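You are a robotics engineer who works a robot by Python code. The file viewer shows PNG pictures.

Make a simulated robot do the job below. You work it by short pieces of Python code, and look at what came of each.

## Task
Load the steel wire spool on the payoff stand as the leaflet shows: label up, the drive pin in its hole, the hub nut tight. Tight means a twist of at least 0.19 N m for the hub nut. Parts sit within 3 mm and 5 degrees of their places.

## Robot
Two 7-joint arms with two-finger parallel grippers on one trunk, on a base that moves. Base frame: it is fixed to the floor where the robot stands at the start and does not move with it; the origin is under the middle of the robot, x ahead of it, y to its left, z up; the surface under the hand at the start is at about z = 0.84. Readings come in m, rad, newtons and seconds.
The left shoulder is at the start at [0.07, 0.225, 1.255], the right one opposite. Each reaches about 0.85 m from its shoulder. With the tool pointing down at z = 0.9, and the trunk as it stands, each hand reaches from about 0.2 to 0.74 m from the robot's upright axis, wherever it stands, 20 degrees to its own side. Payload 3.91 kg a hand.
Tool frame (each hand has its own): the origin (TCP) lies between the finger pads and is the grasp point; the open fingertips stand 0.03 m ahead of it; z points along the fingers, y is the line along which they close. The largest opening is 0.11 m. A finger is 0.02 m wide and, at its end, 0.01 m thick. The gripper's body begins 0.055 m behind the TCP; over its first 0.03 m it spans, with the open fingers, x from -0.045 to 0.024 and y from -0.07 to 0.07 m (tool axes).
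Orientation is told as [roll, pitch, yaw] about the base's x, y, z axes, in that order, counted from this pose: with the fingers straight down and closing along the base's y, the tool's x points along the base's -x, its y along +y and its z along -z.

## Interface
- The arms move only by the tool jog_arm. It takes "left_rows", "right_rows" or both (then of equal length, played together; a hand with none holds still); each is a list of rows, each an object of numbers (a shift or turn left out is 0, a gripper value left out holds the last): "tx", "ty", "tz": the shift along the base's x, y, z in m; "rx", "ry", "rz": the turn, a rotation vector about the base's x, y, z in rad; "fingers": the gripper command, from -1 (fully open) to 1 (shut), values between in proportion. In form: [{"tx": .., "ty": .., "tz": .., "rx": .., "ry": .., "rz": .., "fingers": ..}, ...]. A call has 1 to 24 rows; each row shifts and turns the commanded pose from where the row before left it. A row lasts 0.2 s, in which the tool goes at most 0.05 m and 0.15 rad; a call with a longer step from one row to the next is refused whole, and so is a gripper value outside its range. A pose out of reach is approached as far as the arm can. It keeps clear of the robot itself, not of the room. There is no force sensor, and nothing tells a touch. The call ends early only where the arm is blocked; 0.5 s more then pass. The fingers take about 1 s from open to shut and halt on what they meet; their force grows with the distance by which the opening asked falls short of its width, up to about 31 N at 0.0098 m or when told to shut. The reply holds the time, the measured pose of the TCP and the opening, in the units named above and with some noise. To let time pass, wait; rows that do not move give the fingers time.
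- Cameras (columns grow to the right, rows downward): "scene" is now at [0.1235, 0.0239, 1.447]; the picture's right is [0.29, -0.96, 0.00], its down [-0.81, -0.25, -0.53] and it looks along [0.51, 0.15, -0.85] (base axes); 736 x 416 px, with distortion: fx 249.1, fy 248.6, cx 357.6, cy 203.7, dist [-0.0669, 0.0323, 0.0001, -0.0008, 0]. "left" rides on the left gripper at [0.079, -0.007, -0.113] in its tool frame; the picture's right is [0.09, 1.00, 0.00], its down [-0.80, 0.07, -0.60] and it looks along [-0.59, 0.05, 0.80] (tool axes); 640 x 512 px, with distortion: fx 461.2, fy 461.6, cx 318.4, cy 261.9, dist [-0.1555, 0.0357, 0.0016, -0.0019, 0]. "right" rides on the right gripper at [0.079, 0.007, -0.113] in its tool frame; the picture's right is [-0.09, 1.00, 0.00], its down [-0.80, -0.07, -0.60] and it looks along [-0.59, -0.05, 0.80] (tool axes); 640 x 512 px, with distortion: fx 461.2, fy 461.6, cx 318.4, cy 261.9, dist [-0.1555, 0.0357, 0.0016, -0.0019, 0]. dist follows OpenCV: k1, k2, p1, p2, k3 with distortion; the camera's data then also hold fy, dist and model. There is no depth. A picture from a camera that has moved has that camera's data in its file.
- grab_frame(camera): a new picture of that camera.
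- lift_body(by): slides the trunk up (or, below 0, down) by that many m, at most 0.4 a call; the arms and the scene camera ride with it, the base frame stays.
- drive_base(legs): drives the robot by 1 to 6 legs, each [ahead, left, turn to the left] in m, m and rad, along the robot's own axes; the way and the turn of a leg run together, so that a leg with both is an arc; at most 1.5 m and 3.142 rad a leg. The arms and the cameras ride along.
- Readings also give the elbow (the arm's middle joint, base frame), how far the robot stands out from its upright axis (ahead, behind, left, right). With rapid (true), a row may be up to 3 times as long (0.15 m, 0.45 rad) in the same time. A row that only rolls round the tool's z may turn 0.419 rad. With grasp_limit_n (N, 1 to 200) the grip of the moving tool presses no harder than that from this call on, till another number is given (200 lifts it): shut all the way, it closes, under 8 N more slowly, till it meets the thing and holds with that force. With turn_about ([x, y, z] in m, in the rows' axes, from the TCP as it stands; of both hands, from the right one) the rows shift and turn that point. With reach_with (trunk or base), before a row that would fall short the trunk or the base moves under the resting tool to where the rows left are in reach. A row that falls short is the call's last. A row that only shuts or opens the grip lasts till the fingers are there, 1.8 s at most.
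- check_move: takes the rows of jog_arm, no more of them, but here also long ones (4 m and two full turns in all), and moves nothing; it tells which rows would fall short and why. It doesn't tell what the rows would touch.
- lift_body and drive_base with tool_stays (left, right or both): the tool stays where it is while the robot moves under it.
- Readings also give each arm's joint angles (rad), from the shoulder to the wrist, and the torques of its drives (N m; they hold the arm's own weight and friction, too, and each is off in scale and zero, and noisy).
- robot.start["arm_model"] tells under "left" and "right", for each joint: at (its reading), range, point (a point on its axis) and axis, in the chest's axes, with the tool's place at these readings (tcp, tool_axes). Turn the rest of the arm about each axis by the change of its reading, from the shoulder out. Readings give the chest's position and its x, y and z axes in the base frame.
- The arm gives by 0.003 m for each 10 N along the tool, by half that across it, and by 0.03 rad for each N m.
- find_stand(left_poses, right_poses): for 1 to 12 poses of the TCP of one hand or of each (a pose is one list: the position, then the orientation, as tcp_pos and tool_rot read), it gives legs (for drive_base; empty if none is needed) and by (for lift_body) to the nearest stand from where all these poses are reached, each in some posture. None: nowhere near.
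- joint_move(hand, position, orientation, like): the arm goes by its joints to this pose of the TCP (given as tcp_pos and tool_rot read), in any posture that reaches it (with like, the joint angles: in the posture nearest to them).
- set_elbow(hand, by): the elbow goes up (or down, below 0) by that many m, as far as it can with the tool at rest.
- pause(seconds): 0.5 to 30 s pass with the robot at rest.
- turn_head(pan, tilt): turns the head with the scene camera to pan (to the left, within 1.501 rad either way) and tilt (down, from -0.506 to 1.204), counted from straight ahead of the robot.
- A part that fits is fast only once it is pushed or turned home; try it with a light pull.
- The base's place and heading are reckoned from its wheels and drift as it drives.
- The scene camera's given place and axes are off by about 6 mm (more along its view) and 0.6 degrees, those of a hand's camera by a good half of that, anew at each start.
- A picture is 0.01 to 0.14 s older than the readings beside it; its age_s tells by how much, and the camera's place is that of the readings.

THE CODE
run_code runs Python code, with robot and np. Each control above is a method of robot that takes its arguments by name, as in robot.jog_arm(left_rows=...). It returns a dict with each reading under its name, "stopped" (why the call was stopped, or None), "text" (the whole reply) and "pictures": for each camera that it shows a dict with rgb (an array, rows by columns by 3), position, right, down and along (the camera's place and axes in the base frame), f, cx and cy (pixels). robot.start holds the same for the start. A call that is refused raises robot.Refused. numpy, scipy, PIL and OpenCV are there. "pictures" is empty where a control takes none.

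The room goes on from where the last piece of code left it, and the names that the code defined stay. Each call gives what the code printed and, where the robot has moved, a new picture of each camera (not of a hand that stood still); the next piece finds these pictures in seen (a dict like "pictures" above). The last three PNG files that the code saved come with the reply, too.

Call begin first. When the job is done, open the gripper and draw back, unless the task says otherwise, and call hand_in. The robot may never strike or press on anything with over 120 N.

Request:
begin()

```text
The code runs in /workdir/runs/start0.
t: 0.0
left_tcp_pos: [0.3207, 0.4007, 1.1356]
left_tool_rot: [-0.001, 0.001, -0.001]
left_width: 0.1101
left_joint angles: [0.349, 2.114, -0.108, 2.217, -1.463, 0.569, 2.122]
left_joint torques: [4.81, 7.51, 4.46, -4.65, -0.03, 0.07, -0.31]
left_elbow: [0.0378, 0.4836, 1.4057]
right_tcp_pos: [0.4405, 0.0441, 1.196]
right_tool_rot: [-0.002, 0.002, 0.002]
right_width: 0.1099
right_joint angles: [2.63, -0.035, -2.204, 1.614, -0.817, 1.026, -3.004]
right_joint torques: [11.27, 6.02, 5.11, -7.3, 0.16, -0.04, 0.03]
right_elbow: [0.227, -0.1958, 1.5104]
trunk travel left (down, up): [-0.75, 0.19]
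robot x, y, heading: [0.0025, 0.003, -0.001]
stands out: [0.487, 0.265, 0.566, 0.287]
chest position: [0.0044, 0.0031, 1.2543]
chest axes: [[1.0, 0.0, -0.0029], [0.0, 1.0, -0.0021], [0.0029, 0.0021, 1.0]]
head pan, tilt: [0.293, 1.005]
at 0 s; pictures: scene, right, left
```

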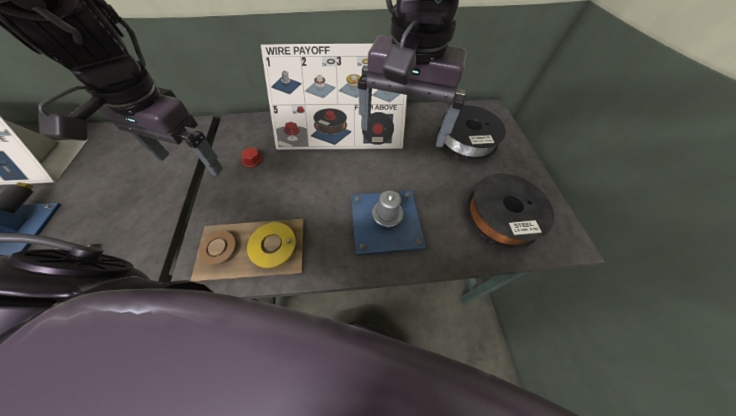

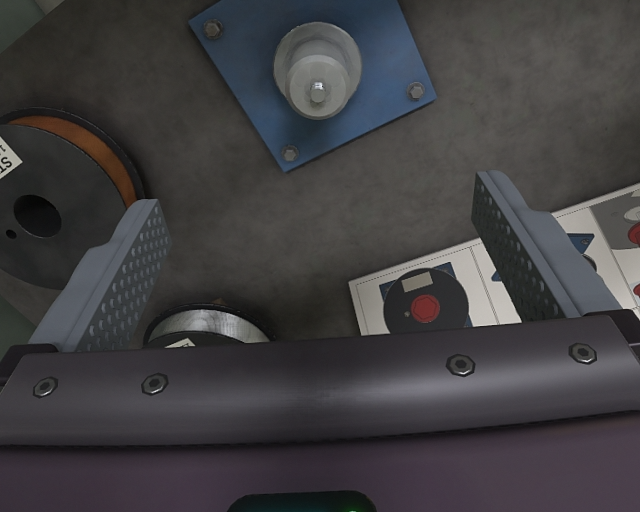

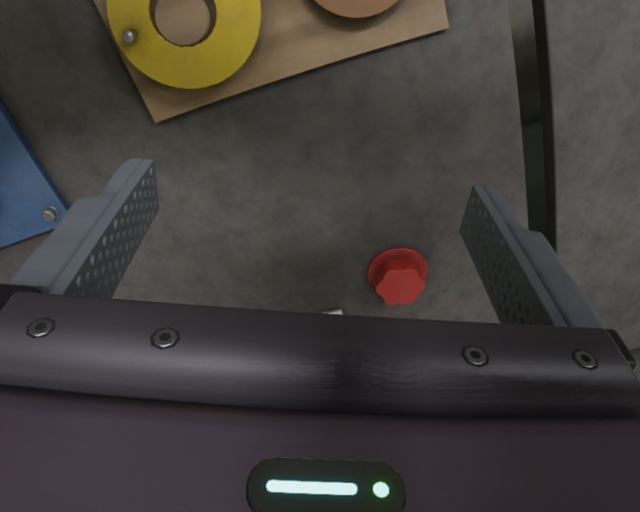

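```python
import numpy as np, cv2, json
from PIL import Image
s=robot.start
print(s.keys())
for k,v in s['pictures'].items():
    print(k,{a:(b if a!='rgb' else b.shape) for a,b in v.items()})
print(s['arm_model'])
def save(name,rgb,box=None,scale=1):
    im=Image.fromarray(rgb)
    if box: im=im.crop(box)
    if scale!=1: im=im.resize((int(im.width*scale),int(im.height*scale)),Image.BICUBIC)
    im.save(name)
save('a.png',s['pictures']['scene']['rgb'],(250,30,420,160),6)
save('b.png',s['pictures']['scene']['rgb'],(170,80,600,300),3)
print([m for m in dir(robot) if not m.startswith('_')])
```

```text
dict_keys(['stopped', 'text', 't', 'left_tcp_pos', 'left_tool_rot', 'left_width', 'left_joint angles', 'left_joint torques', 'left_elbow', 'right_tcp_pos', 'right_tool_rot', 'right_width', 'right_joint angles', 'right_joint torques', 'right_elbow', 'trunk travel left (down, up)', 'robot x, y, heading', 'stands out', 'chest position', 'chest axes', 'head pan, tilt', 'pictures', 'arm_model'])
scene {'position': array([0.1235, 0.0239, 1.447 ]), 'right': array([ 0.2896, -0.9571,  0.0011]), 'down': array([-0.8095, -0.2456, -0.5334]), 'along': array([ 0.5108,  0.1536, -0.8459]), 'f': 249.1, 'cx': 357.6, 'cy': 203.7, 'fy': 248.6, 'dist': array([-0.0669,  0.0323,  0.0001, -0.0008,  0.    ]), 'model': 'radial', 'age_s': 0.042, 'rgb': (416, 736, 3)}
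right {'position': array([0.3638, 0.0507, 1.3101]), 'right': array([ 8.810e-02,  9.961e-01, -3.000e-04]), 'down': array([ 0.8016, -0.0707,  0.5936]), 'along': array([ 0.5913, -0.0526, -0.8048]), 'f': 461.2, 'cx': 318.4, 'cy': 261.9, 'fy': 461.6, 'dist': array([-0.1555,  0.0357,  0.0016, -0.0019,  0.    ]), 'model': 'radial', 'age_s': 0.027, 'rgb': (512, 640, 3)}
left {'position': array([0.2413, 0.395 , 1.2478]), 'right': array([-0.0866,  0.9962, -0.0013]), 'down': array([0.8018, 0.0704, 0.5935]), 'along': array([ 0.5913,  0.0503, -0.8049]), 'f': 461.2, 'cx': 318.4, 'cy': 261.9, 'fy': 461.6, 'dist': array([-0.1555,  0.0357,  0.0016, -0.0019,  0.    ]), 'model': 'radial', 'age_s': 0.034, 'rgb': (512, 640, 3)}
{'left': {'at': [0.34924, 2.1129, -0.10804, 2.21692, -1.46293, 0.5681, 2.12197], 'range': [[-1.15192, 2.96706], [-0.40143, 2.56563], [-2.56563, 2.56563], [0.03491, 2.51327], [-1.46608, 1.46608], [-2.00713, 2.00713], [-3.00197, 3.00197]], 'point': [[0.0664, 0.1524, 0.0007], [0.0664, 0.2224, 0.0008], [0.0504, 0.2994, 0.0446], [0.0323, 0.4802, 0.1518], [0.2912, 0.3603, 0.1375], [0.3127, 0.3948, 0.0745], [0.3129, 0.395, 0.0195]], 'axis': [[0.0, -1.0, -0.0021], [0.9386, -0.0007, 0.3449], [0.178, -0.8556, -0.4861], [0.1925, 0.5147, -0.8355], [-0.439, -0.7163, -0.5424], [-0.8519, 0.5238, -0.0023], [-0.0047, -0.0031, 1.0]], 'slides': [False, False, False, False, False, False, False], 'tcp': [0.3136, 0.3954, -0.1155], 'tool_axes': [[-1.0, 0.0001, -0.0047], [0.0001, 1.0, 0.0031], [0.0047, 0.0031, -1.0]]}, 'right': {'at': [2.62969, -0.03543, -2.20453, 1.6146, -0.81647, 1.0266, -3.00319], 'range': [[-1.15192, 2.96706], [-0.40143, 2.56563], [-2.56563, 2.56563], [0.03491, 2.51327], [-1.46608, 1.46608], [-2.00713, 2.00713], [-3.00197, 3.00197]], 'point': [[0.0664, -0.1576, 0.0001],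 [0.0664, -0.2276, -0.0001], [0.1102, -0.2246, 0.0785], [0.2226, -0.2014, 0.2555], [0.3699, 0.0291, 0.173], [0.4337, 0.038, 0.1345], [0.4339, 0.0382, 0.0795]], 'axis': [[0.0, -1.0, -0.0021], [0.8732, 0.001, -0.4873], [0.487, 0.0336, 0.8727], [-0.7139, 0.591, 0.3757], [0.5086, 0.0689, 0.8582], [-0.1381, 0.9904, 0.0024], [0.0048, 0.0031, -1.0]], 'slides': [False, False, False, False, False, False, False], 'tcp': [0.4346, 0.0386, -0.0555], 'tool_axes': [[-1.0, -0.0001, -0.0048], [-0.0002, 1.0, 0.0031], [0.0048, 0.0031, -1.0]]}}
['Refused', 'start']
at 0 s; pictures: a.png, b.png
```

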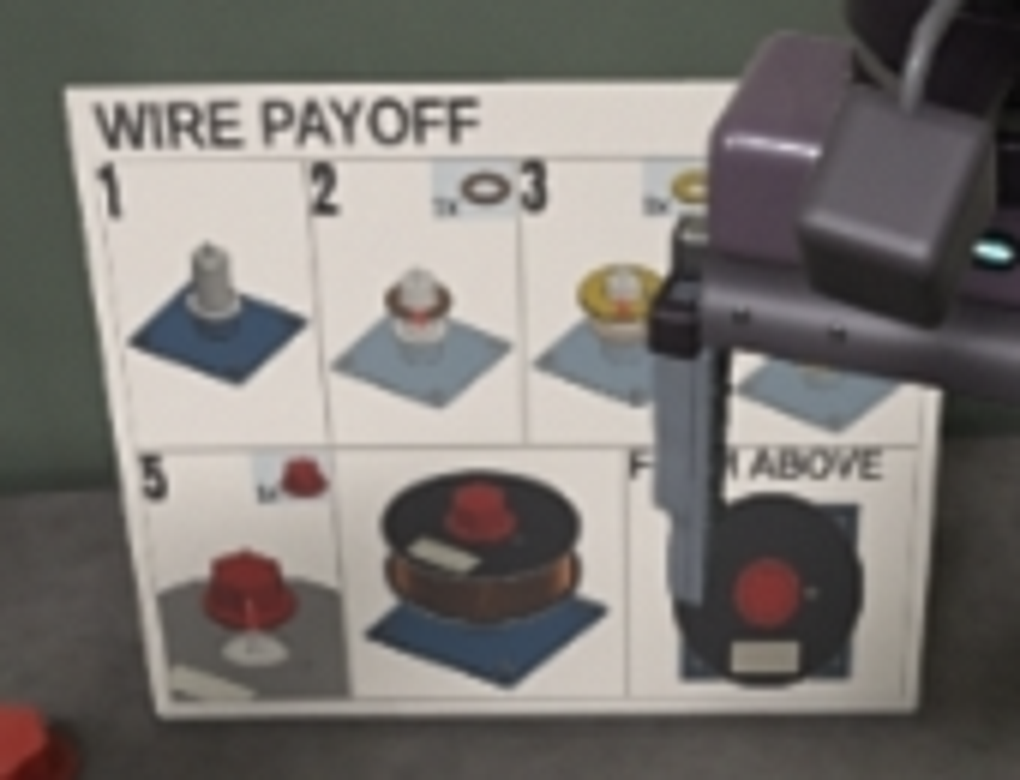

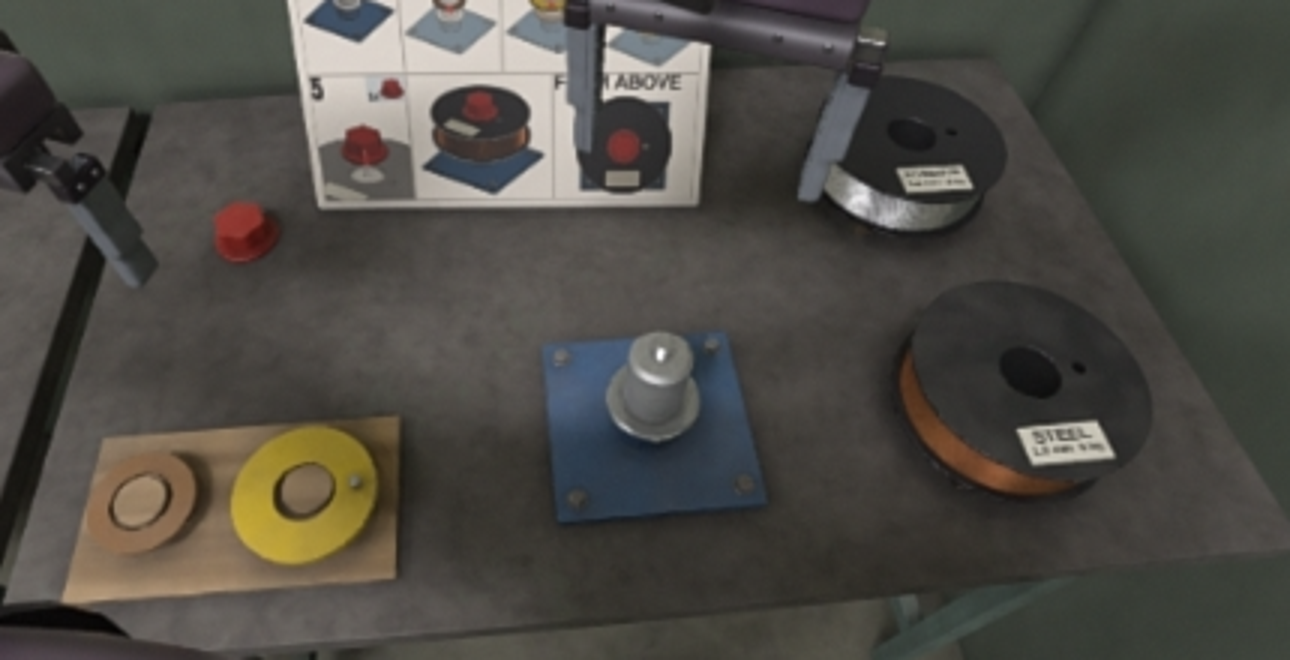

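```python
from scipy.spatial.transform import Rotation as Rot
def K(p): return np.array([[p['f'],0,p['cx']],[0,p['fy'],p['cy']],[0,0,1.]])
def Rc(p): return np.stack([p['right'],p['down'],p['along']],1)
def ray(p,u,v):
    x=cv2.undistortPointsIter(np.array([[[u,v]]],float),K(p),np.array(p['dist'],float),None,None,(3,100,1e-9))[0,0]
    d=Rc(p)@np.array([x[0],x[1],1.]); return d/np.linalg.norm(d)
def onz(p,u,v,z):
    d=ray(p,u,v); o=np.array(p['position']); return o+d*(z-o[2])/d[2]
def proj(p,P):
    P=np.atleast_2d(P).astype(float); X=(P-np.array(p['position']))@Rc(p)
    uv,_=cv2.projectPoints(X,np.zeros(3),np.zeros(3),K(p),np.array(p['dist'],float)); return uv[:,0]
def tri(obs):
    A=np.zeros((3,3));b=np.zeros(3)
    for p,u,v in obs:
        d=ray(p,u,v);M=np.eye(3)-np.outer(d,d);A+=M;b+=M@np.array(p['position'])
    X=np.linalg.solve(A,b)
    return X,[np.round(proj(p,X)[0]-[u,v],1) for p,u,v in obs]
np.set_printoptions(precision=4,suppress=True,linewidth=150)
P0=s['pictures']
sc=P0['scene'];r=P0['right'];l=P0['left']
print('stud top',tri([(sc,390.5,197),(r,318,93)]))
print('bolt', tri([(sc,357,199),(r,416,91)]),tri([(sc,407.5,195),(r,290,154)]),tri([(sc,418,241.5),(r,212,29)]))
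print('nut top',tri([(sc,250,154),(l,401,286)]))
print('pin',tri([(sc,288,241),(l,128,37)]))
print('spool hole',tri([(sc,513.5,204),(r,38,216)]), tri([(sc,529.5,202.5),(r,11,234)]))
for n,(u,v) in dict(leafL=(276,150),leafR=(403,149),tabFR=(604,263),tabBR=(500,100),tabBL=(220,117),tabFL=(172,283),boardFL=(191,281),boardFR=(302,273),boardBR=(303,219),boardBL=(204,226)).items():
    print(n,onz(sc,u,v,0.84))
```

```text
stud top (array([0.4659, 0.0427, 0.9488]), [array([0.6, 0. ]), array([ 1.7, -0.5])])
bolt (array([0.5001, 0.1379, 0.8478]), [array([0.3, 0.1]), array([ 1., -0.])]) (array([0.5601, 0.0021, 0.8426]), [array([-0.1,  0. ]), array([-0.2,  0.1])]) (array([ 0.4236, -0.0548,  0.8406]), [array([ 0.7, -0.1]), array([ 1.8, -0.8])])
nut top (array([0.5503, 0.5111, 0.8663]), [array([-0.1,  1.1]), array([0. , 3.2])])
pin (array([0.3096, 0.2571, 0.8864]), [array([ 0.1, -0.1]), array([ 0.1, -0.3])])
spool hole (array([ 0.5782, -0.2772,  0.8949]), [array([ 0.2, -0.2]), array([ 0.4, -0.6])]) (array([ 0.5958, -0.32  ,  0.8964]), [array([ 0.4, -0.3]), array([ 0.8, -1.1])])
leafL [0.6154 0.4592 0.84  ]
leafR [0.7433 0.051  0.84  ]
tabFR [ 0.5014 -0.5293  0.84  ]
tabBR [ 1.1361 -0.2755  0.84  ]
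tabBL [0.7119 0.7471 0.84  ]
tabFL [0.1369 0.5033 0.84  ]
boardFL [0.1554 0.461  0.84  ]
boardFR [0.2565 0.2066 0.84  ]
boardBR [0.3978 0.2648 0.84  ]
boardBL [0.296  0.5211 0.84  ]
at 0 s; pictures: none, as the robot has not moved
```

```python
R0=np.diag([-1.,1,-1])
def Rof(rpy): return Rot.from_euler('xyz',rpy).as_matrix()@R0
def rpyof(R): return Rot.from_matrix(R@R0).as_euler('xyz')
last=dict(s)
def upd(o):
    global last
    last=o
    if o.get('stopped'): print('STOPPED',o['stopped'])
    return o
def pose(h): return np.array(last[h+'_tcp_pos']),np.array(last[h+'_tool_rot'])
def mkrows(dp,rv,step=0.04,rstep=0.12,fingers=None,n=None):
    if n is None: n=max(1,int(np.ceil(np.linalg.norm(dp)/step)),int(np.ceil(np.linalg.norm(rv)/rstep)))
    rows=[]
    for i in range(n):
        r=dict(zip(['tx','ty','tz','rx','ry','rz'],[float(x) for x in np.r_[dp,rv]/n]))
        if fingers is not None: r['fingers']=float(fingers)
        rows.append(r)
    return rows
def delta(h,p,rpy):
    p0,r0=pose(h)
    dp=np.zeros(3) if p is None else np.array(p)-p0
    rv=np.zeros(3) if rpy is None else Rot.from_matrix(Rof(rpy)@Rof(r0).T).as_rotvec()
    return dp,rv
def jog(h,rows,**kw):
    o=None
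    for i in range(0,len(rows),24):
        o=upd(robot.jog_arm(**{h+'_rows':rows[i:i+24]},**kw))
        if o['stopped']: break
    return o
def show(h):
    print(h,'t',last['t'],'pos',np.array(last[h+'_tcp_pos']),'rot',np.array(last[h+'_tool_rot']),'w',last[h+'_width'],'\n  q',np.array(last[h+'_joint angles']),'\n  tau',np.array(last[h+'_joint torques']),'elbow',last[h+'_elbow'])
def goto(h,p,rpy=None,step=0.04,rstep=0.12,fingers=None,quiet=False,**kw):
    dp,rv=delta(h,p,rpy)
    o=jog(h,mkrows(dp,rv,step,rstep,fingers),**kw)
    if not quiet: show(h)
    return o
def check(h,p,rpy=None):
    dp,rv=delta(h,p,rpy)
    o=robot.check_move(**{h+'_rows':mkrows(dp,rv,n=12)})
    print(o['text'])
check('right',[0.40,-0.2,1.2],[0,0,0.4])
check('left',[0.46,0.2,1.08],[0,-0.6,0.4])
```

```text
right hand would fall short: row 5, 6, 7, 8, 9, 10, 11, 12 (row 5: joint 3, 7 at its end (1 is at the shoulder); short by 0.007 m and 0.017 rad; another posture of the arm reaches the last pose; with reach_with the robot looks for a place from which the rows are in reach)
left hand would fall short: row 8, 9, 10, 11, 12 (row 8: joint 7 at its end (1 is at the shoulder); short by 0.005 m and 0.017 rad; another posture of the arm reaches the last pose; with reach_with the robot looks for a place from which the rows are in reach)
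at 0 s; pictures: scene
```

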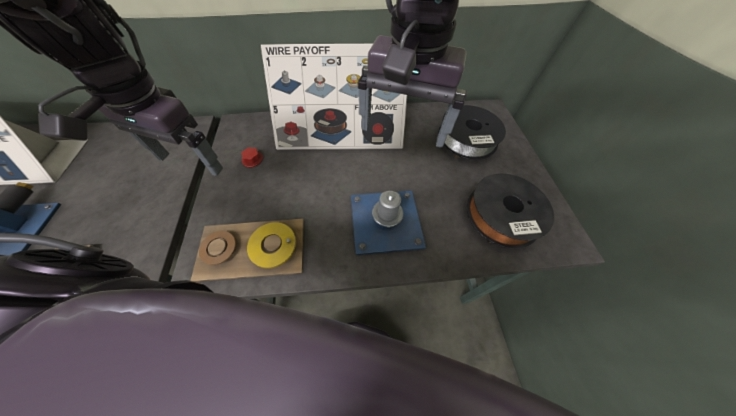

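```python
from scipy.optimize import least_squares
AM=s['arm_model']
def chest():
    return np.array(last['chest position']),np.array(last['chest axes']).T
def fk(h,q,ch=None,full=False):
    m=AM[h]; R=np.eye(3); t=np.zeros(3); pts=[];axs=[]
    for i in range(7):
        a=np.array(m['axis'][i]);a=a/np.linalg.norm(a);p=np.array(m['point'][i])
        pts.append(R@p+t);axs.append(R@a)
        Ri=cv2.Rodrigues(a*(q[i]-m['at'][i]))[0]
        t=R@(p-Ri@p)+t; R=R@Ri
    cp,cR=ch if ch is not None else chest()
    P=cR@(R@np.array(m['tcp'])+t)+cp; RR=cR@R@np.array(m['tool_axes']).T
    if full: return P,RR,np.array([cR@p+cp for p in pts]),np.array([cR@a for a in axs])
    return P,RR
for h in ['left','right']:
    P,RR,pts,axs=fk(h,last[h+'_joint angles'],full=True);print(P,rpyof(RR),pts[3],last[h+'_elbow'])
def ik(h,p,rpy,q0,ch=None,w=0.002):
    rg=np.array(AM[h]['range']);Rt=Rof(rpy);mid=rg.mean(1);half=(rg[:,1]-rg[:,0])/2
    def f(q):
        P,RR=fk(h,q,ch)
        return np.r_[P-p,0.3*cv2.Rodrigues(RR@Rt.T)[0][:,0],w*((q-mid)/half)**3]
    r=least_squares(f,np.clip(q0,rg[:,0]+1e-3,rg[:,1]-1e-3),bounds=(rg[:,0],rg[:,1]),max_nfev=60)
    return r.x,np.linalg.norm(r.fun[:6]),np.min(np.minimum(r.x-rg[:,0],rg[:,1]-r.x))
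def iks(h,p,rpy,n=14,ch=None,pr=True):
    rg=np.array(AM[h]['range']);out=[];rs=np.random.RandomState(0)
    for i in range(n):
        q,e,m=ik(h,np.array(p),rpy,rs.uniform(rg[:,0],rg[:,1]),ch)
        if e<2e-3 and not any(np.abs(q-o[0]).max()<0.3 for o in out): out.append((q,e,m))
    out.sort(key=lambda o:-o[2])
    if pr:
        print(h,p,rpy)
        for q,e,m in out: print('   ',np.round(q,2),'margin %.2f'%m,'elbow',np.round(fk(h,q,ch,True)[2][3],2))
    return out
import time;t0=time.time()
for yaw in [0.4,0.4+1.57,0.4-1.57,0.4-3.14]:
    iks('left',[0.47,0.04,0.98],[0,0,yaw]);iks('right',[0.47,0.04,0.98],[0,0,yaw])
print(time.time()-t0)
```

```text
[0.3175 0.3983 1.1372] [ 0.0013 -0.001   0.0003] [0.0371 0.4834 1.4053] [0.0378, 0.4836, 1.4057]
[0.4391 0.0417 1.1979] [ 0.0019 -0.0032  0.0005] [ 0.2277 -0.1979  1.5096] [0.227, -0.1958, 1.5104]
left [0.47, 0.04, 0.98] [0, 0, 0.4]
    [ 2.06  0.18 -2.23  1.71 -0.95  0.4  -2.82] margin 0.19 elbow [0.34 0.26 1.38]
right [0.47, 0.04, 0.98] [0, 0, 0.4]
left [0.47, 0.04, 0.98] [0, 0, 1.9700000000000002]
    [ 1.96  0.23 -2.1   1.68 -1.1   0.33 -1.32] margin 0.37 elbow [0.35 0.28 1.36]
right [0.47, 0.04, 0.98] [0, 0, 1.9700000000000002]
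    [ 1.93 -0.   -2.07  1.49 -1.1   0.39  1.1 ] margin 0.36 elbow [ 0.36 -0.21  1.35]
left [0.47, 0.04, 0.98] [0, 0, -1.17]
    [ 1.95  0.24 -2.09  1.68 -1.11  0.32  1.82] margin 0.35 elbow [0.35 0.28 1.35]
right [0.47, 0.04, 0.98] [0, 0, -1.17]
    [ 1.95 -0.01 -2.09  1.5  -1.07  0.41 -2.03] margin 0.39 elbow [ 0.35 -0.2   1.36]
left [0.47, 0.04, 0.98] [0, 0, -2.74]
    [ 1.96  0.23 -2.1   1.68 -1.1   0.33  0.25] margin 0.37 elbow [0.35 0.28 1.36]
right [0.47, 0.04, 0.98] [0, 0, -2.74]
    [ 1.93 -0.   -2.07  1.49 -1.1   0.39 -0.47] margin 0.37 elbow [ 0.36 -0.21  1.35]
14.557886123657227
at 0 s; pictures: none, as the robot has not moved
```

```python
check('right',[0.50,-0.22,1.15],[0,0,-1.17])
o=iks('left',[0.47,0.2,1.13],[0,1.3,0.4-np.pi],n=8)
o=iks('right',[0.50,-0.22,1.15],[0,0,-1.17],n=8)
```

```text
every row is in reach
left [0.47, 0.2, 1.13] [0, 1.3, -2.741592653589793]
    [-0.05 -0.26 -0.62  2.42  1.31 -0.46  2.1 ] margin 0.09 elbow [0.07 0.14 0.97]
    [ 0.75  0.97 -0.95  2.46 -0.53 -1.8  -1.26] margin 0.05 elbow [0.2  0.46 1.13]
    [ 1.38  1.07 -1.7   2.47  0.06 -1.78 -1.46] margin 0.04 elbow [0.23 0.48 1.22]
right [0.5, -0.22, 1.15] [0, 0, -1.17]
    [ 2.49  0.54 -2.4   1.7  -1.23  0.71 -2.58] margin 0.17 elbow [ 0.24 -0.37  1.46]
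    [-0.7   2.57  0.83  1.69 -1.31  0.67 -2.61] margin 0.00 elbow [ 0.25 -0.38  1.44]
at 0 s; pictures: scene
```

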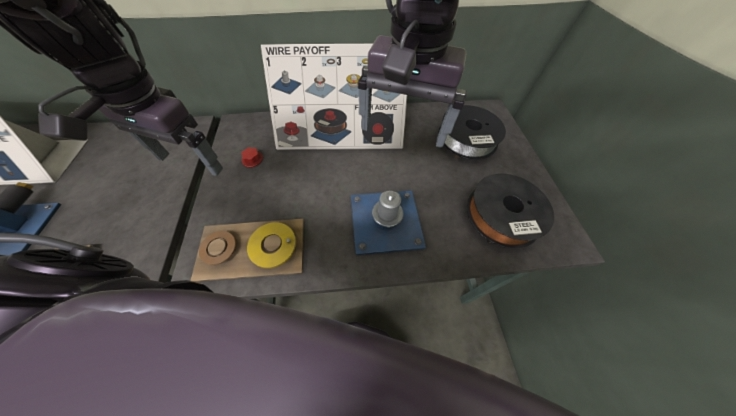

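```python
o=goto('right',[0.52,-0.25,1.12],[0,0,-1.17])
V={}
V['r1']=o['pictures']['right'];V['s1']=o['pictures']['scene']
save('a.png',V['s1']['rgb'],(250,30,420,160),6)
```

```text
right t 3.1 pos [ 0.5203 -0.2515  1.1202] rot [-0.001 -0.003 -1.169] w 0.1099 
  q [ 2.435  0.569 -2.457  1.649 -1.189  0.665 -2.656] 
  tau [14.31 -2.79  8.55 -4.77  0.13 -0.11  0.01] elbow [0.2509, -0.374, 1.4433]
Traceback (most recent call last):
  File "code6", line 4, in <module>
    V['r1']=o['pictures']['right'];V['s1']=o['pictures']['scene']
            ~~~~~~~~~~~~~^^^^^^^^^
KeyError: 'right'
at 3 s; pictures: scene, right
```

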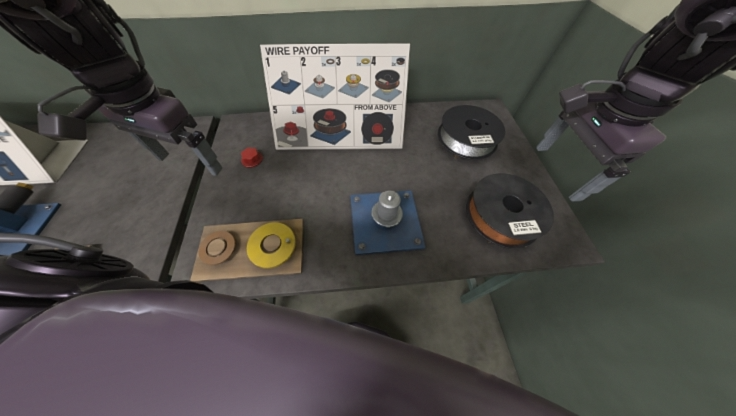

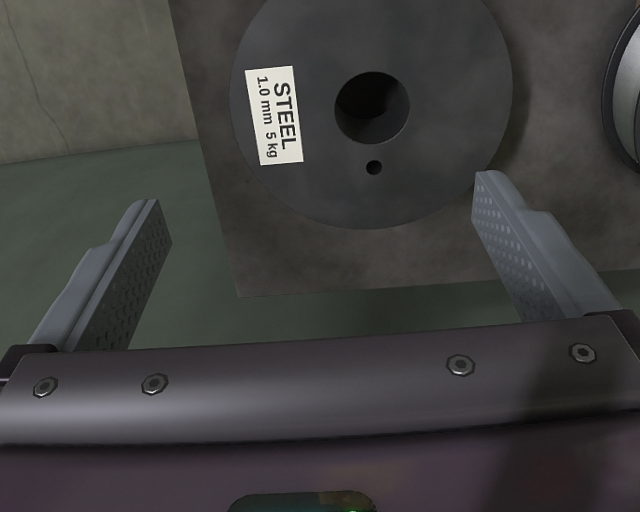

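```python
V={'r0':r,'l0':l,'s0':sc}
V['r1']=seen['right'];V['s1']=seen['scene']
def grab(cam,n=1):
    acc=[];
    for i in range(n):
        o=robot.grab_frame(camera=cam); p=o['pictures'][cam]; acc.append(p)
    p=dict(acc[-1])
    if n>1:
        p['rgb']=np.mean([a['rgb'].astype(float) for a in acc],0).round().astype(np.uint8)
        for k in ['position','right','down','along']: p[k]=np.mean([a[k] for a in acc],0)
    return p
p=grab('scene',4);V['s1']=p
save('a.png',p['rgb'],(250,30,420,160),6)
save('b.png',p['rgb'],(420,90,620,280),5)
```

```text
at 3 s; pictures: a.png, b.png
```

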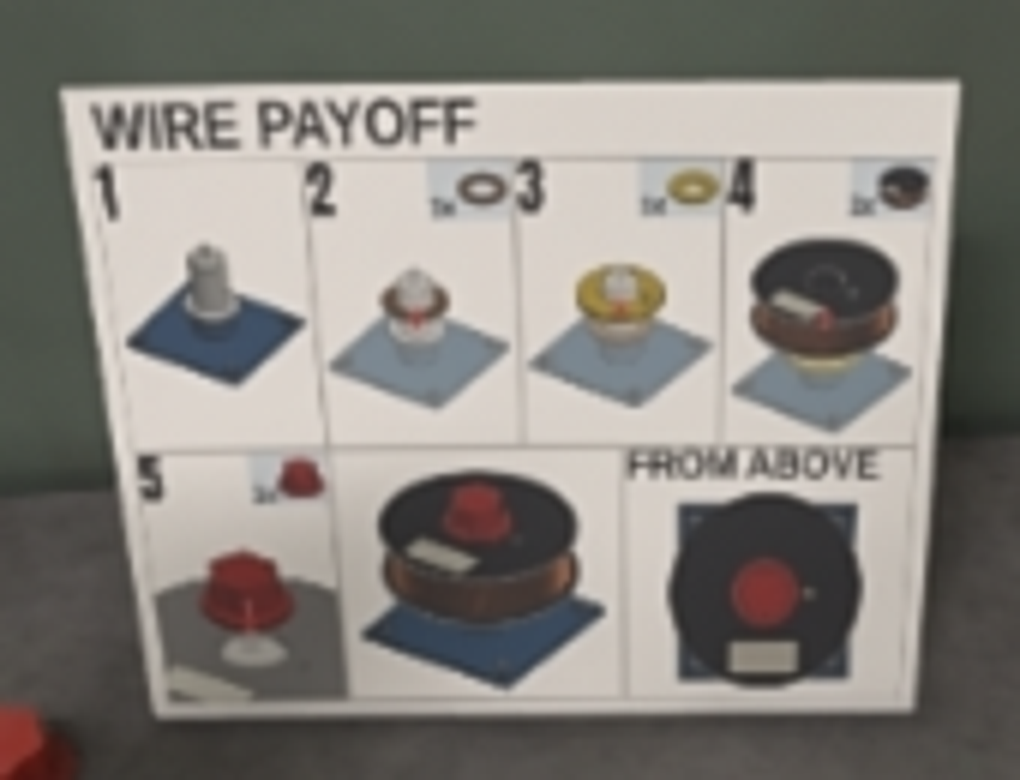

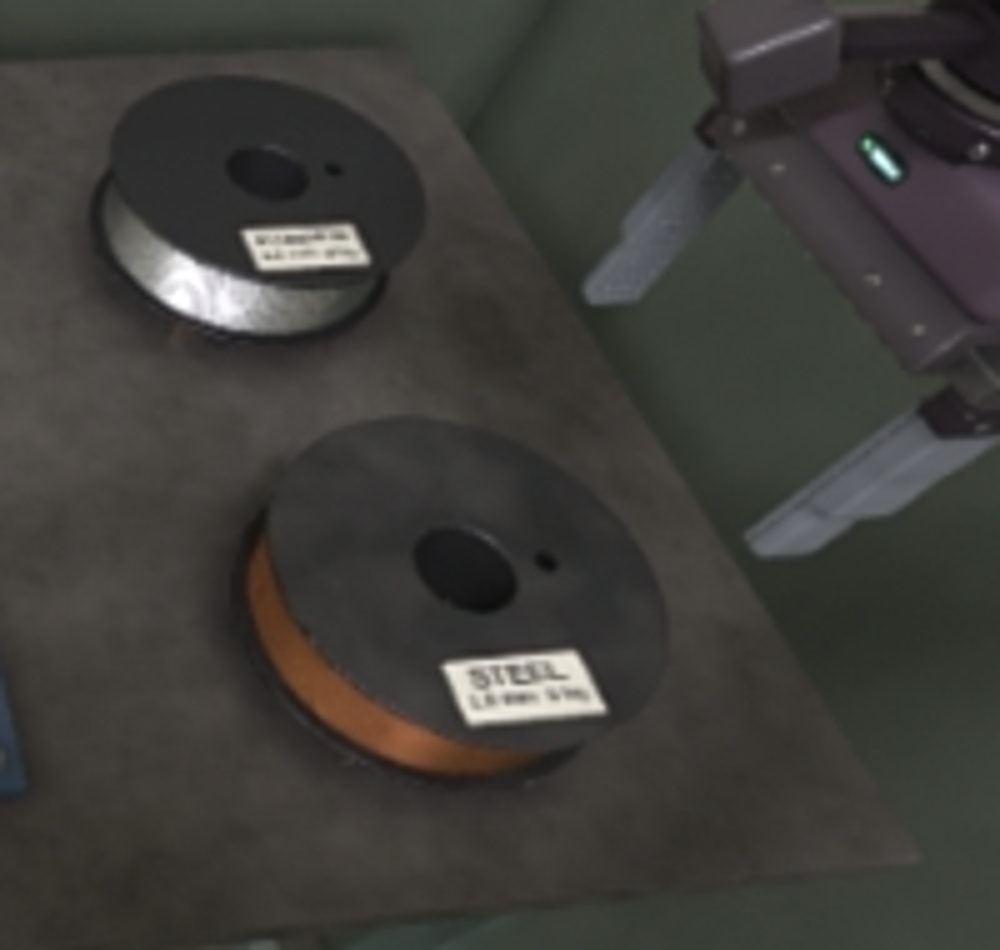

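```python
o=iks('left',[0.50,0.2,1.135],[0,-0.63,0.3],n=10)
o=iks('left',[0.50,0.25,1.135],[0,-0.63,0.0],n=10)
o=iks('left',[0.50,0.3,1.135],[0,-0.63,-0.2],n=10)
check('left',[0.50,0.3,1.135],[0,-0.63,-0.2])
```

```text
left [0.5, 0.2, 1.135] [0, -0.63, 0.3]
    [ 2.62  0.56 -2.41  2.18 -1.06 -0.02 -3.  ] margin 0.00 elbow [0.21 0.37 1.47]
left [0.5, 0.25, 1.135] [0, -0.63, 0.0]
    [ 2.18  1.15 -1.88  2.19 -1.31 -0.2   2.59] margin 0.16 elbow [0.19 0.49 1.33]
    [ 0.37 -0.01  0.08  2.27  0.03 -2.01 -0.11] margin 0.00 elbow [0.2  0.22 0.98]
left [0.5, 0.3, 1.135] [0, -0.63, -0.2]
    [-0.21  1.97  0.36  2.17 -0.92  0.03  2.23] margin 0.34 elbow [0.11 0.5  1.37]
    [ 1.93  1.39 -1.6   2.13 -1.27 -0.1   2.12] margin 0.20 elbow [0.14 0.51 1.28]
    [ 2.76 -0.25  2.54  2.18  0.75  0.08  2.88] margin 0.03 elbow [0.2  0.16 1.52]
every row is in reach
at 3 s; pictures: scene
```

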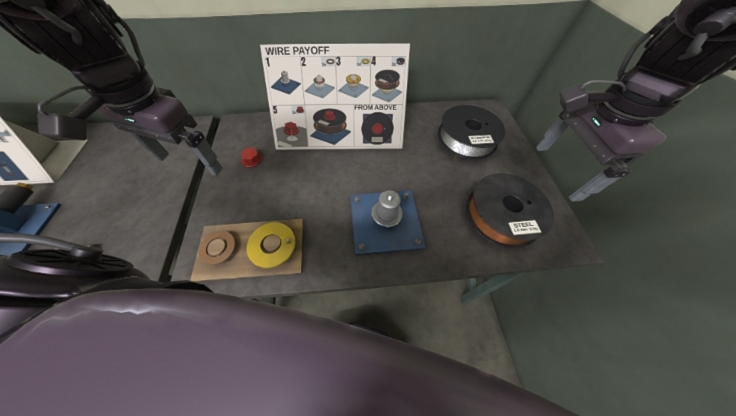

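```python
o=goto('left',[0.49,0.27,1.135],[0,-0.63,0.0])
p=grab('left',3);V['l1']=p
save('a.png',p['rgb'][::-1,::-1],(0,160,640,512),2.2)
```

```text
left t 5.5 pos [0.486  0.2706 1.1328] rot [-0.003 -0.629  0.003] w 0.1101 
  q [-0.213  2.229  0.365  2.292 -0.86  -0.033  2.676] 
  tau [ 9.54  4.87  4.57 -4.9   0.44 -0.6  -0.27] elbow [0.1256, 0.459, 1.436]
at 5 s; pictures: scene, left, a.png
```

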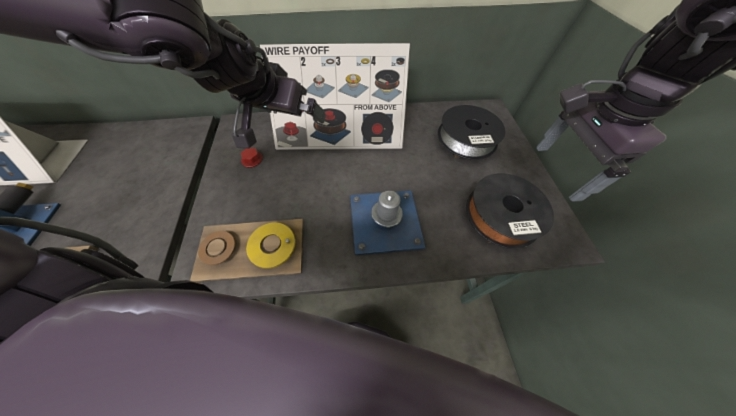

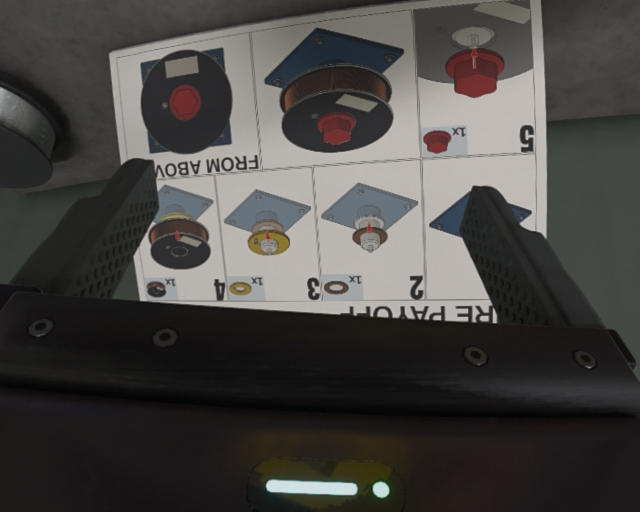

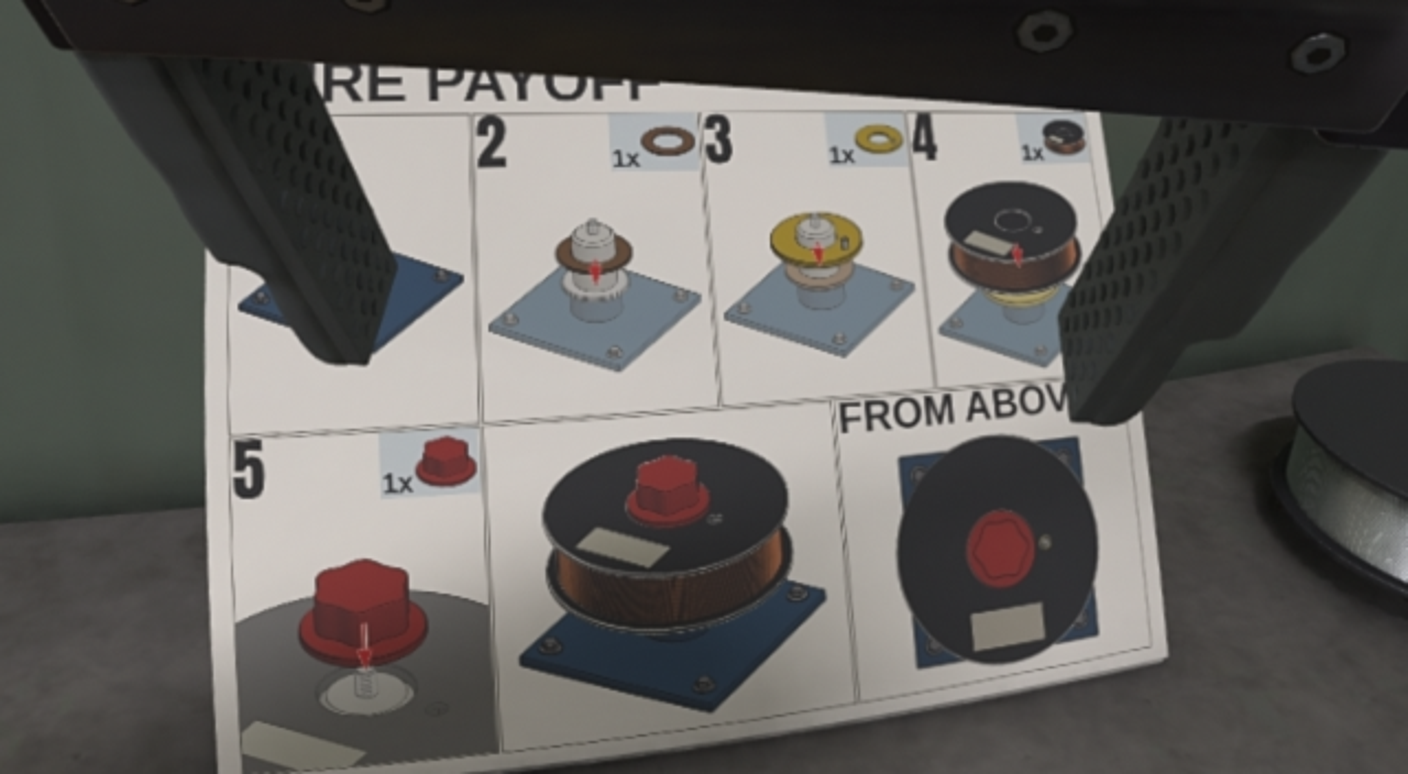

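```python
check('left',[0.33,0.33,1.08],[0,0,-1.17])
o=goto('left',[0.33,0.33,1.08],[0,0,-1.17])
V['l2']=grab('left',2)
print(last['chest position'],last['robot x, y, heading'])
```

```text
every row is in reach
left t 8.1 pos [0.3301 0.3275 1.0826] rot [-0.001 -0.001 -1.17 ] w 0.1101 
  q [ 0.058  2.272  0.014  2.375 -1.066  0.518  1.326] 
  tau [ 6.02  6.39  3.4  -5.06 -0.08  0.02 -0.26] elbow [0.0769, 0.4545, 1.4462]
[0.0036, 0.0006, 1.2528] [0.0025, 0.003, -0.001]
at 8 s; pictures: scene, left
```

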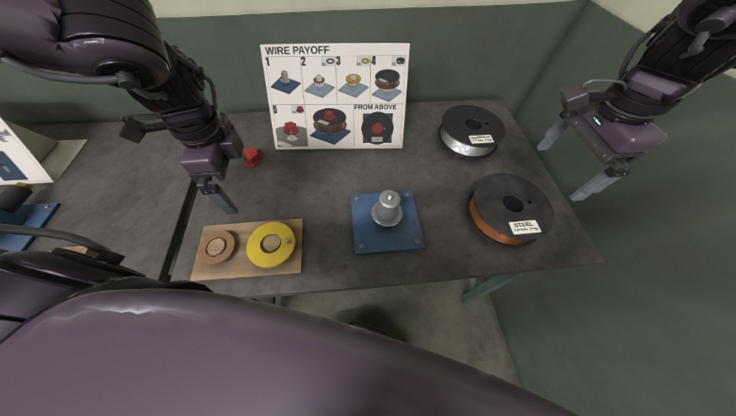

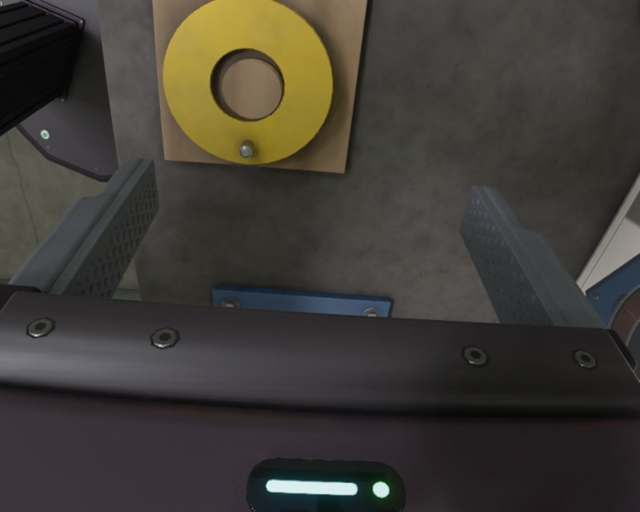

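```python
o=goto('left',[0.24,0.42,1.03],[0,0,-1.17])
V['l3']=grab('left',2);save('a.png',V['l3']['rgb'])
o=goto('left',[0.33,0.37,1.03],[0,0,-2.74])
V['l4']=grab('left',2)
```

```text
left t 10.1 pos [0.2412 0.4209 1.0341] rot [-0.003 -0.003 -1.168] w 0.1101 
  q [ 0.532  2.339 -0.778  2.443 -1.002  0.335  0.888] 
  tau [ 1.95  7.26  3.58 -3.16 -0.1   0.09 -0.28] elbow [-0.0179, 0.453, 1.4327]
left t 13.5 pos [0.3286 0.369  1.0274] rot [ 0.009 -0.002 -2.742] w 0.1101 
  q [ 0.014  2.178 -0.201  2.313 -1.011  0.328 -0.4  ] 
  tau [ 6.43  7.7   3.87 -3.49 -0.14  0.16 -0.26] elbow [0.0858, 0.4735, 1.4232]
at 13 s; pictures: scene, left, a.png
```

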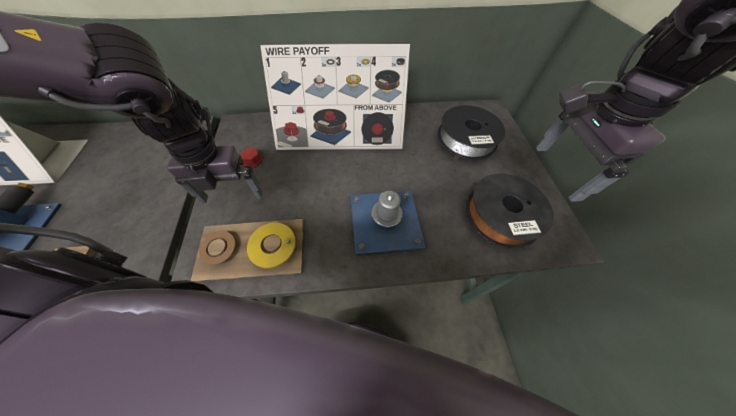

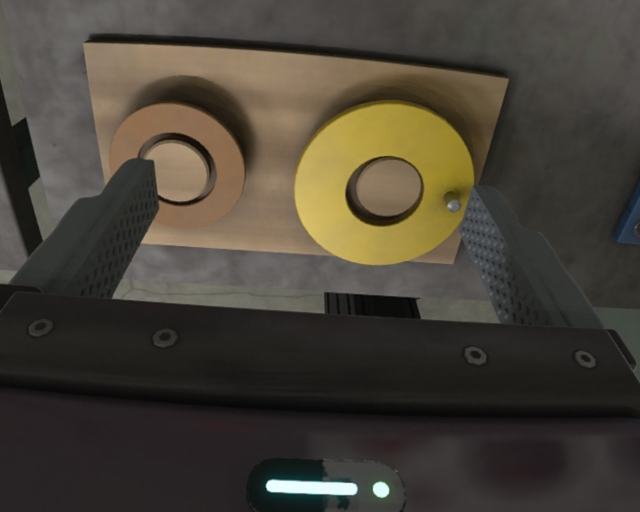

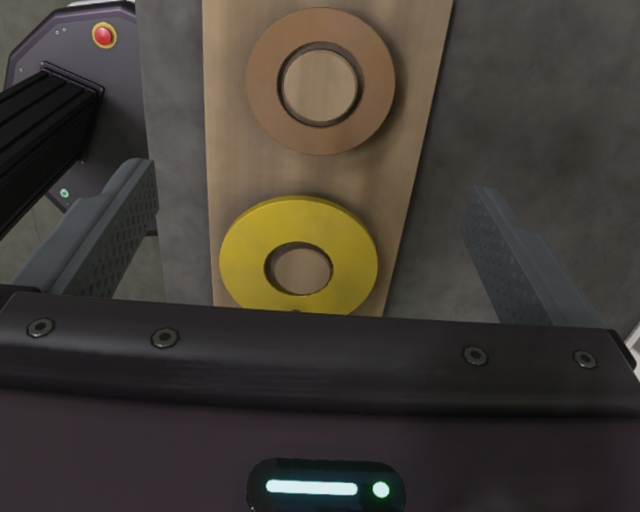

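```python
from scipy.ndimage import map_coordinates, gaussian_filter
def circ(c,r,n=72,a0=0,a1=2*np.pi,ax=None):
    a=np.linspace(a0,a1,n,endpoint=False)
    return np.stack([c[0]+r*np.cos(a),c[1]+r*np.sin(a),np.full(n,c[2])],1)
def overlay(p,items,name,box=None,scale=2,gain=1):
    im=Image.fromarray(np.clip(p['rgb']*float(gain),0,255).astype(np.uint8))
    if box is None: box=(0,0,im.width,im.height)
    im=im.crop(box);im=np.array(im.resize((int(im.width*scale),int(im.height*scale)),Image.BICUBIC))
    cols=[(255,0,0),(0,255,0),(0,255,255),(255,0,255),(255,255,0),(80,120,255),(255,255,255)]
    for i,P in enumerate(items):
        uv=(proj(p,P)-np.array(box[:2])+0.5)*scale-0.5
        for u,v in uv:
            if abs(u)<5000 and abs(v)<5000: cv2.circle(im,(int(round(u)),int(round(v))),1,cols[i%7],-1)
    if name: Image.fromarray(im).save(name)
    return im
def edges(p,c,r,w=5,n=90,mask=None,thr=3):
    img=gaussian_filter(p['rgb'].astype(float),(0.7,0.7,0))
    uv=proj(p,circ(c,r,n));uv2=proj(p,circ(c,r*1.02,n))
    t=np.roll(uv,-1,0)-np.roll(uv,1,0);nn=np.stack([t[:,1],-t[:,0]],1);nn/=np.linalg.norm(nn,axis=1)[:,None]
    ss=np.arange(-w,w+.01,0.25);out=[]
    for i in range(n):
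        if not(2<uv[i,0]<img.shape[1]-3 and 2<uv[i,1]<img.shape[0]-3): continue
        if mask is not None and not mask(uv[i,0],uv[i,1],i/n*2*np.pi): continue
        pts=uv[i]+ss[:,None]*nn[i]
        pr=np.stack([map_coordinates(img[...,k],[pts[:,1],pts[:,0]],order=1,mode='nearest') for k in range(3)],1)
        g=np.linalg.norm(pr[4:]-pr[:-4],axis=1);j=np.argmax(g)
        if g[j]>thr and 0<j<len(g)-1: out.append(pts[j+2])
    return np.array(out).reshape(-1,2)
def rays(p,uv):
    x=cv2.undistortPointsIter(np.array(uv,float).reshape(-1,1,2),K(p),np.array(p['dist'],float),None,None,(3,100,1e-9))[:,0]
    return np.c_[x,np.ones(len(x))]@Rc(p).T
def onzs(p,uv,z):
    d=rays(p,uv);o=np.array(p['position']);return o+d*((z-o[2])/d[:,2])[:,None]
def fitc(ps,c,r,ws=(6,3,2),fixz=False,fixr=False,masks=None,pr=True,thr=3):
    x=np.r_[c,r].astype(float)
    free=[0,1]+([] if fixz else [2])+([] if fixr else [3])
    for w in ws:
        E=[edges(p,x[:3],x[3],w,mask=(masks[i] if masks else None),thr=thr) for i,p in enumerate(ps)]
        def f(y):
            xx=x.copy();xx[free]=y
            return np.concatenate([np.linalg.norm(onzs(p,e,xx[2])[:,:2]-xx[:2],axis=1)-xx[3] for p,e in zip(ps,E) if len(e)])*1000
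        res=least_squares(f,x[free],loss='cauchy',f_scale=0.4,x_scale=0.001);x[free]=res.x
    if pr: print('fit',x,'n',[len(e) for e in E],'med res mm %.2f'%np.median(np.abs(res.fun)))
    return x
print(tri([(V['l2'],248,84),(V['l3'],299,268),(V['l4'],385,191)]))
print(tri([(V['l0'],183,12),(V['l2'],248,84),(V['l3'],299,268),(V['l4'],385,191)]))
print(tri([(V['l3'],320,85),(V['l4'],176,170)]))
print('pin',tri([(V['l0'],128,37),(V['l2'],246,151),(V['l4'],453,205)]))
print('board corner',tri([(V['l0'],156,123),(V['l2'],345,173),(V['l4'],508,78)]))
```

```text
(array([0.2913, 0.2987, 0.8672]), [array([1. , 1.6]), array([ 0.8, -1.7]), array([-0.1,  2.1])])
(array([0.2917, 0.2976, 0.8666]), [array([ 3.2, -1.6]), array([1. , 3.1]), array([ 0.6, -0.9]), array([1.6, 2. ])])
(array([0.2415, 0.4271, 0.8662]), [array([ 2.4, -1.9]), array([1.9, 2.1])])
pin (array([0.3098, 0.2562, 0.878 ]), [array([ 2.7, -2.1]), array([1.1, 1.1]), array([2.5, 1.2])])
board corner (array([0.3932, 0.2598, 0.8403]), [array([ 2.4, -1.6]), array([0.6, 0.8]), array([2.9, 1. ])])
at 13 s; pictures: none, as the robot has not moved
```

```python
check('left',[0.47,0.06,1.08],[0,0,-2.74])
o=upd(robot.turn_head(pan=-0.9,tilt=0.7));V['s2']=grab('scene');save('a.png',V['s2']['rgb'],scale=1.5)
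o=upd(robot.turn_head(pan=-1.5,tilt=0.9));V['s3']=grab('scene');save('b.png',V['s3']['rgb'],scale=1.5)
o=upd(robot.turn_head(pan=0.1,tilt=0.9))
```

```text
left hand would fall short: row 10, 11, 12 (row 10: joint 1, 2, 5 at its end (1 is at the shoulder); short by 0.006 m and 0.0 rad; another posture of the arm reaches the last pose; with reach_with the robot looks for a place from which the rows are in reach)
at 19 s; pictures: scene, a.png, b.png
```

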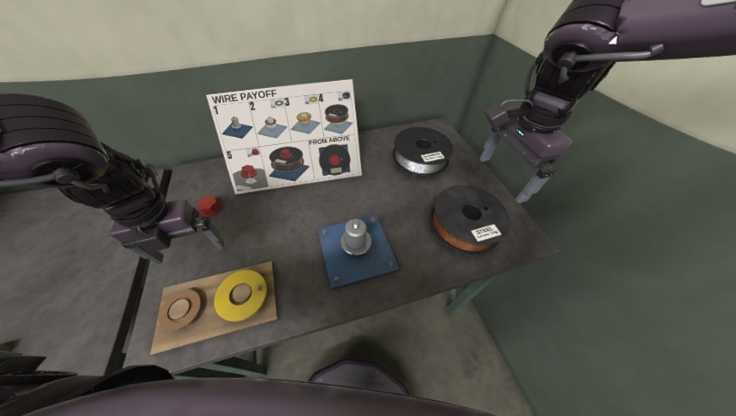

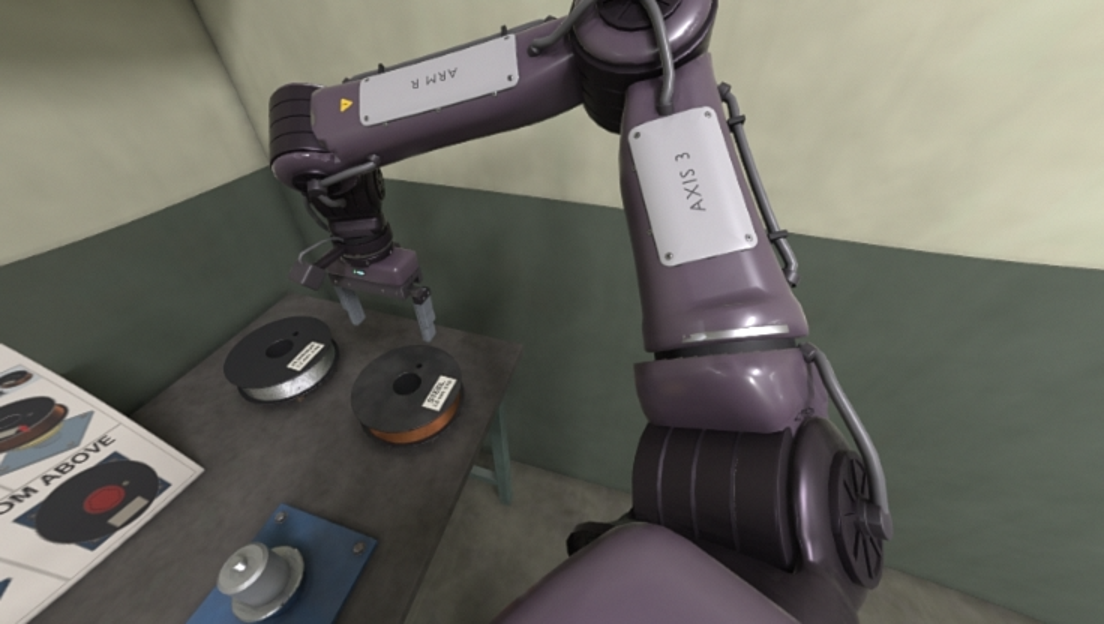

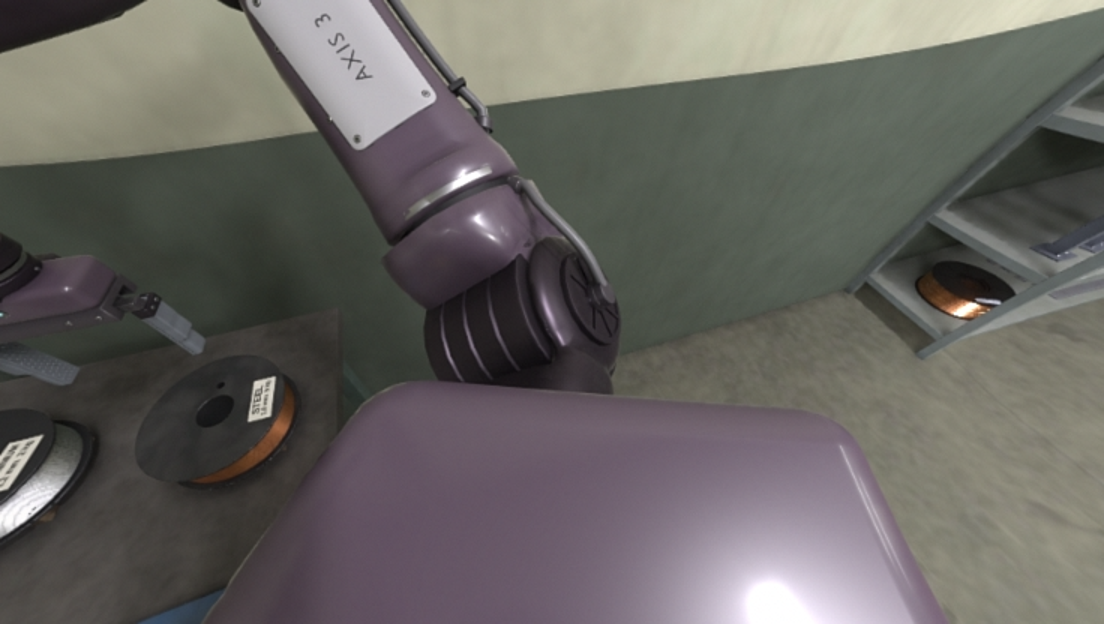

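```python
TH=np.radians(21.5)
def T(P): 
    P=np.array(P);return np.r_[P[0]*np.cos(TH)+P[1]*np.sin(TH),-P[0]*np.sin(TH)+P[1]*np.cos(TH),P[2]]
for u,v in [(545,470),(620,490),(1000,605)]: print(T(onz(V['s2'],u/1.5,v/1.5,0)))
for u,v in [(640,350),(845,290)]: print(T(onz(V['s3'],u/1.5,v/1.5,0)))
print('leg',T(onz(V['s2'],505/1.5,502/1.5,0)))
for n,(u,v) in dict(tabFR=(604,263),tabBR=(500,100),tabBL=(220,117),tabFL=(172,283)).items(): print(n,T(onz(sc,u,v,0.83)))
print('base front',[T(onz(grab('scene'),u,v,0.25)) for u,v in [(310,378),(350,360),(408,385)]])
for P in [[0.29,0.30,0.87],[0.24,0.427,0.87],[0.466,0.043,0.9],[0.466,0.043,1.05]]:
    iks('left',P,[0,0,-2.74],n=8)
```

```text
[ 0.2475 -0.7967  0.    ]
[-0.0553 -0.8028  0.    ]
[-1.2328 -0.8109  0.    ]
[-0.6987 -0.8104 -0.    ]
[-1.9349 -0.8123  0.    ]
leg [ 0.3578 -0.6305 -0.    ]
tabFR [ 0.2749 -0.687   0.83  ]
tabBR [ 0.9698 -0.6834  0.83  ]
tabBL [0.9496 0.4417 0.83  ]
tabFL [0.3149 0.4254 0.83  ]
base front [array([0.2312, 0.1288, 0.25  ]), array([ 0.2492, -0.0431,  0.25  ]), array([ 0.1008, -0.2431,  0.25  ])]
left [0.29, 0.3, 0.87] [0, 0, -2.74]
    [ 1.09  1.42 -1.58  2.26 -1.23 -0.35 -0.39] margin 0.24 elbow [0.13 0.52 1.23]
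    [-0.46  0.33 -0.04  2.28  0.92 -1.92  2.85] margin 0.09 elbow [-0.04  0.32  0.99]
    [-0.41 -0.23  0.37  2.32 -0.17 -1.85 -3.  ] margin 0.00 elbow [-0.03  0.16  0.98]
    [ 1.98 -0.38  2.57  2.3   0.69 -0.18  0.34] margin 0.00 elbow [0.33 0.12 1.35]
left [0.24, 0.427, 0.87] [0, 0, -2.74]
    [ 1.82  0.02  2.24  2.19  0.87 -0.16 -0.1 ] margin 0.32 elbow [0.36 0.25 1.32]
    [ 0.26  1.9  -1.02  2.2  -0.78 -0.13 -0.8 ] margin 0.31 elbow [0.06 0.51 1.34]
left [0.466, 0.043, 0.9] [0, 0, -2.74]
    [ 1.71  0.25 -2.07  1.59 -1.11  0.13  0.17] margin 0.36 elbow [0.36 0.28 1.29]
    [ 0.24 -0.1  -0.42  1.7   0.01 -1.96 -2.32] margin 0.05 elbow [0.16 0.18 0.97]
left [0.466, 0.043, 1.05] [0, 0, -2.74]
    [ 2.15  0.25 -2.11  1.73 -1.1   0.49  0.28] margin 0.36 elbow [0.32 0.28 1.41]
at 19 s; pictures: none, as the robot has not moved
```

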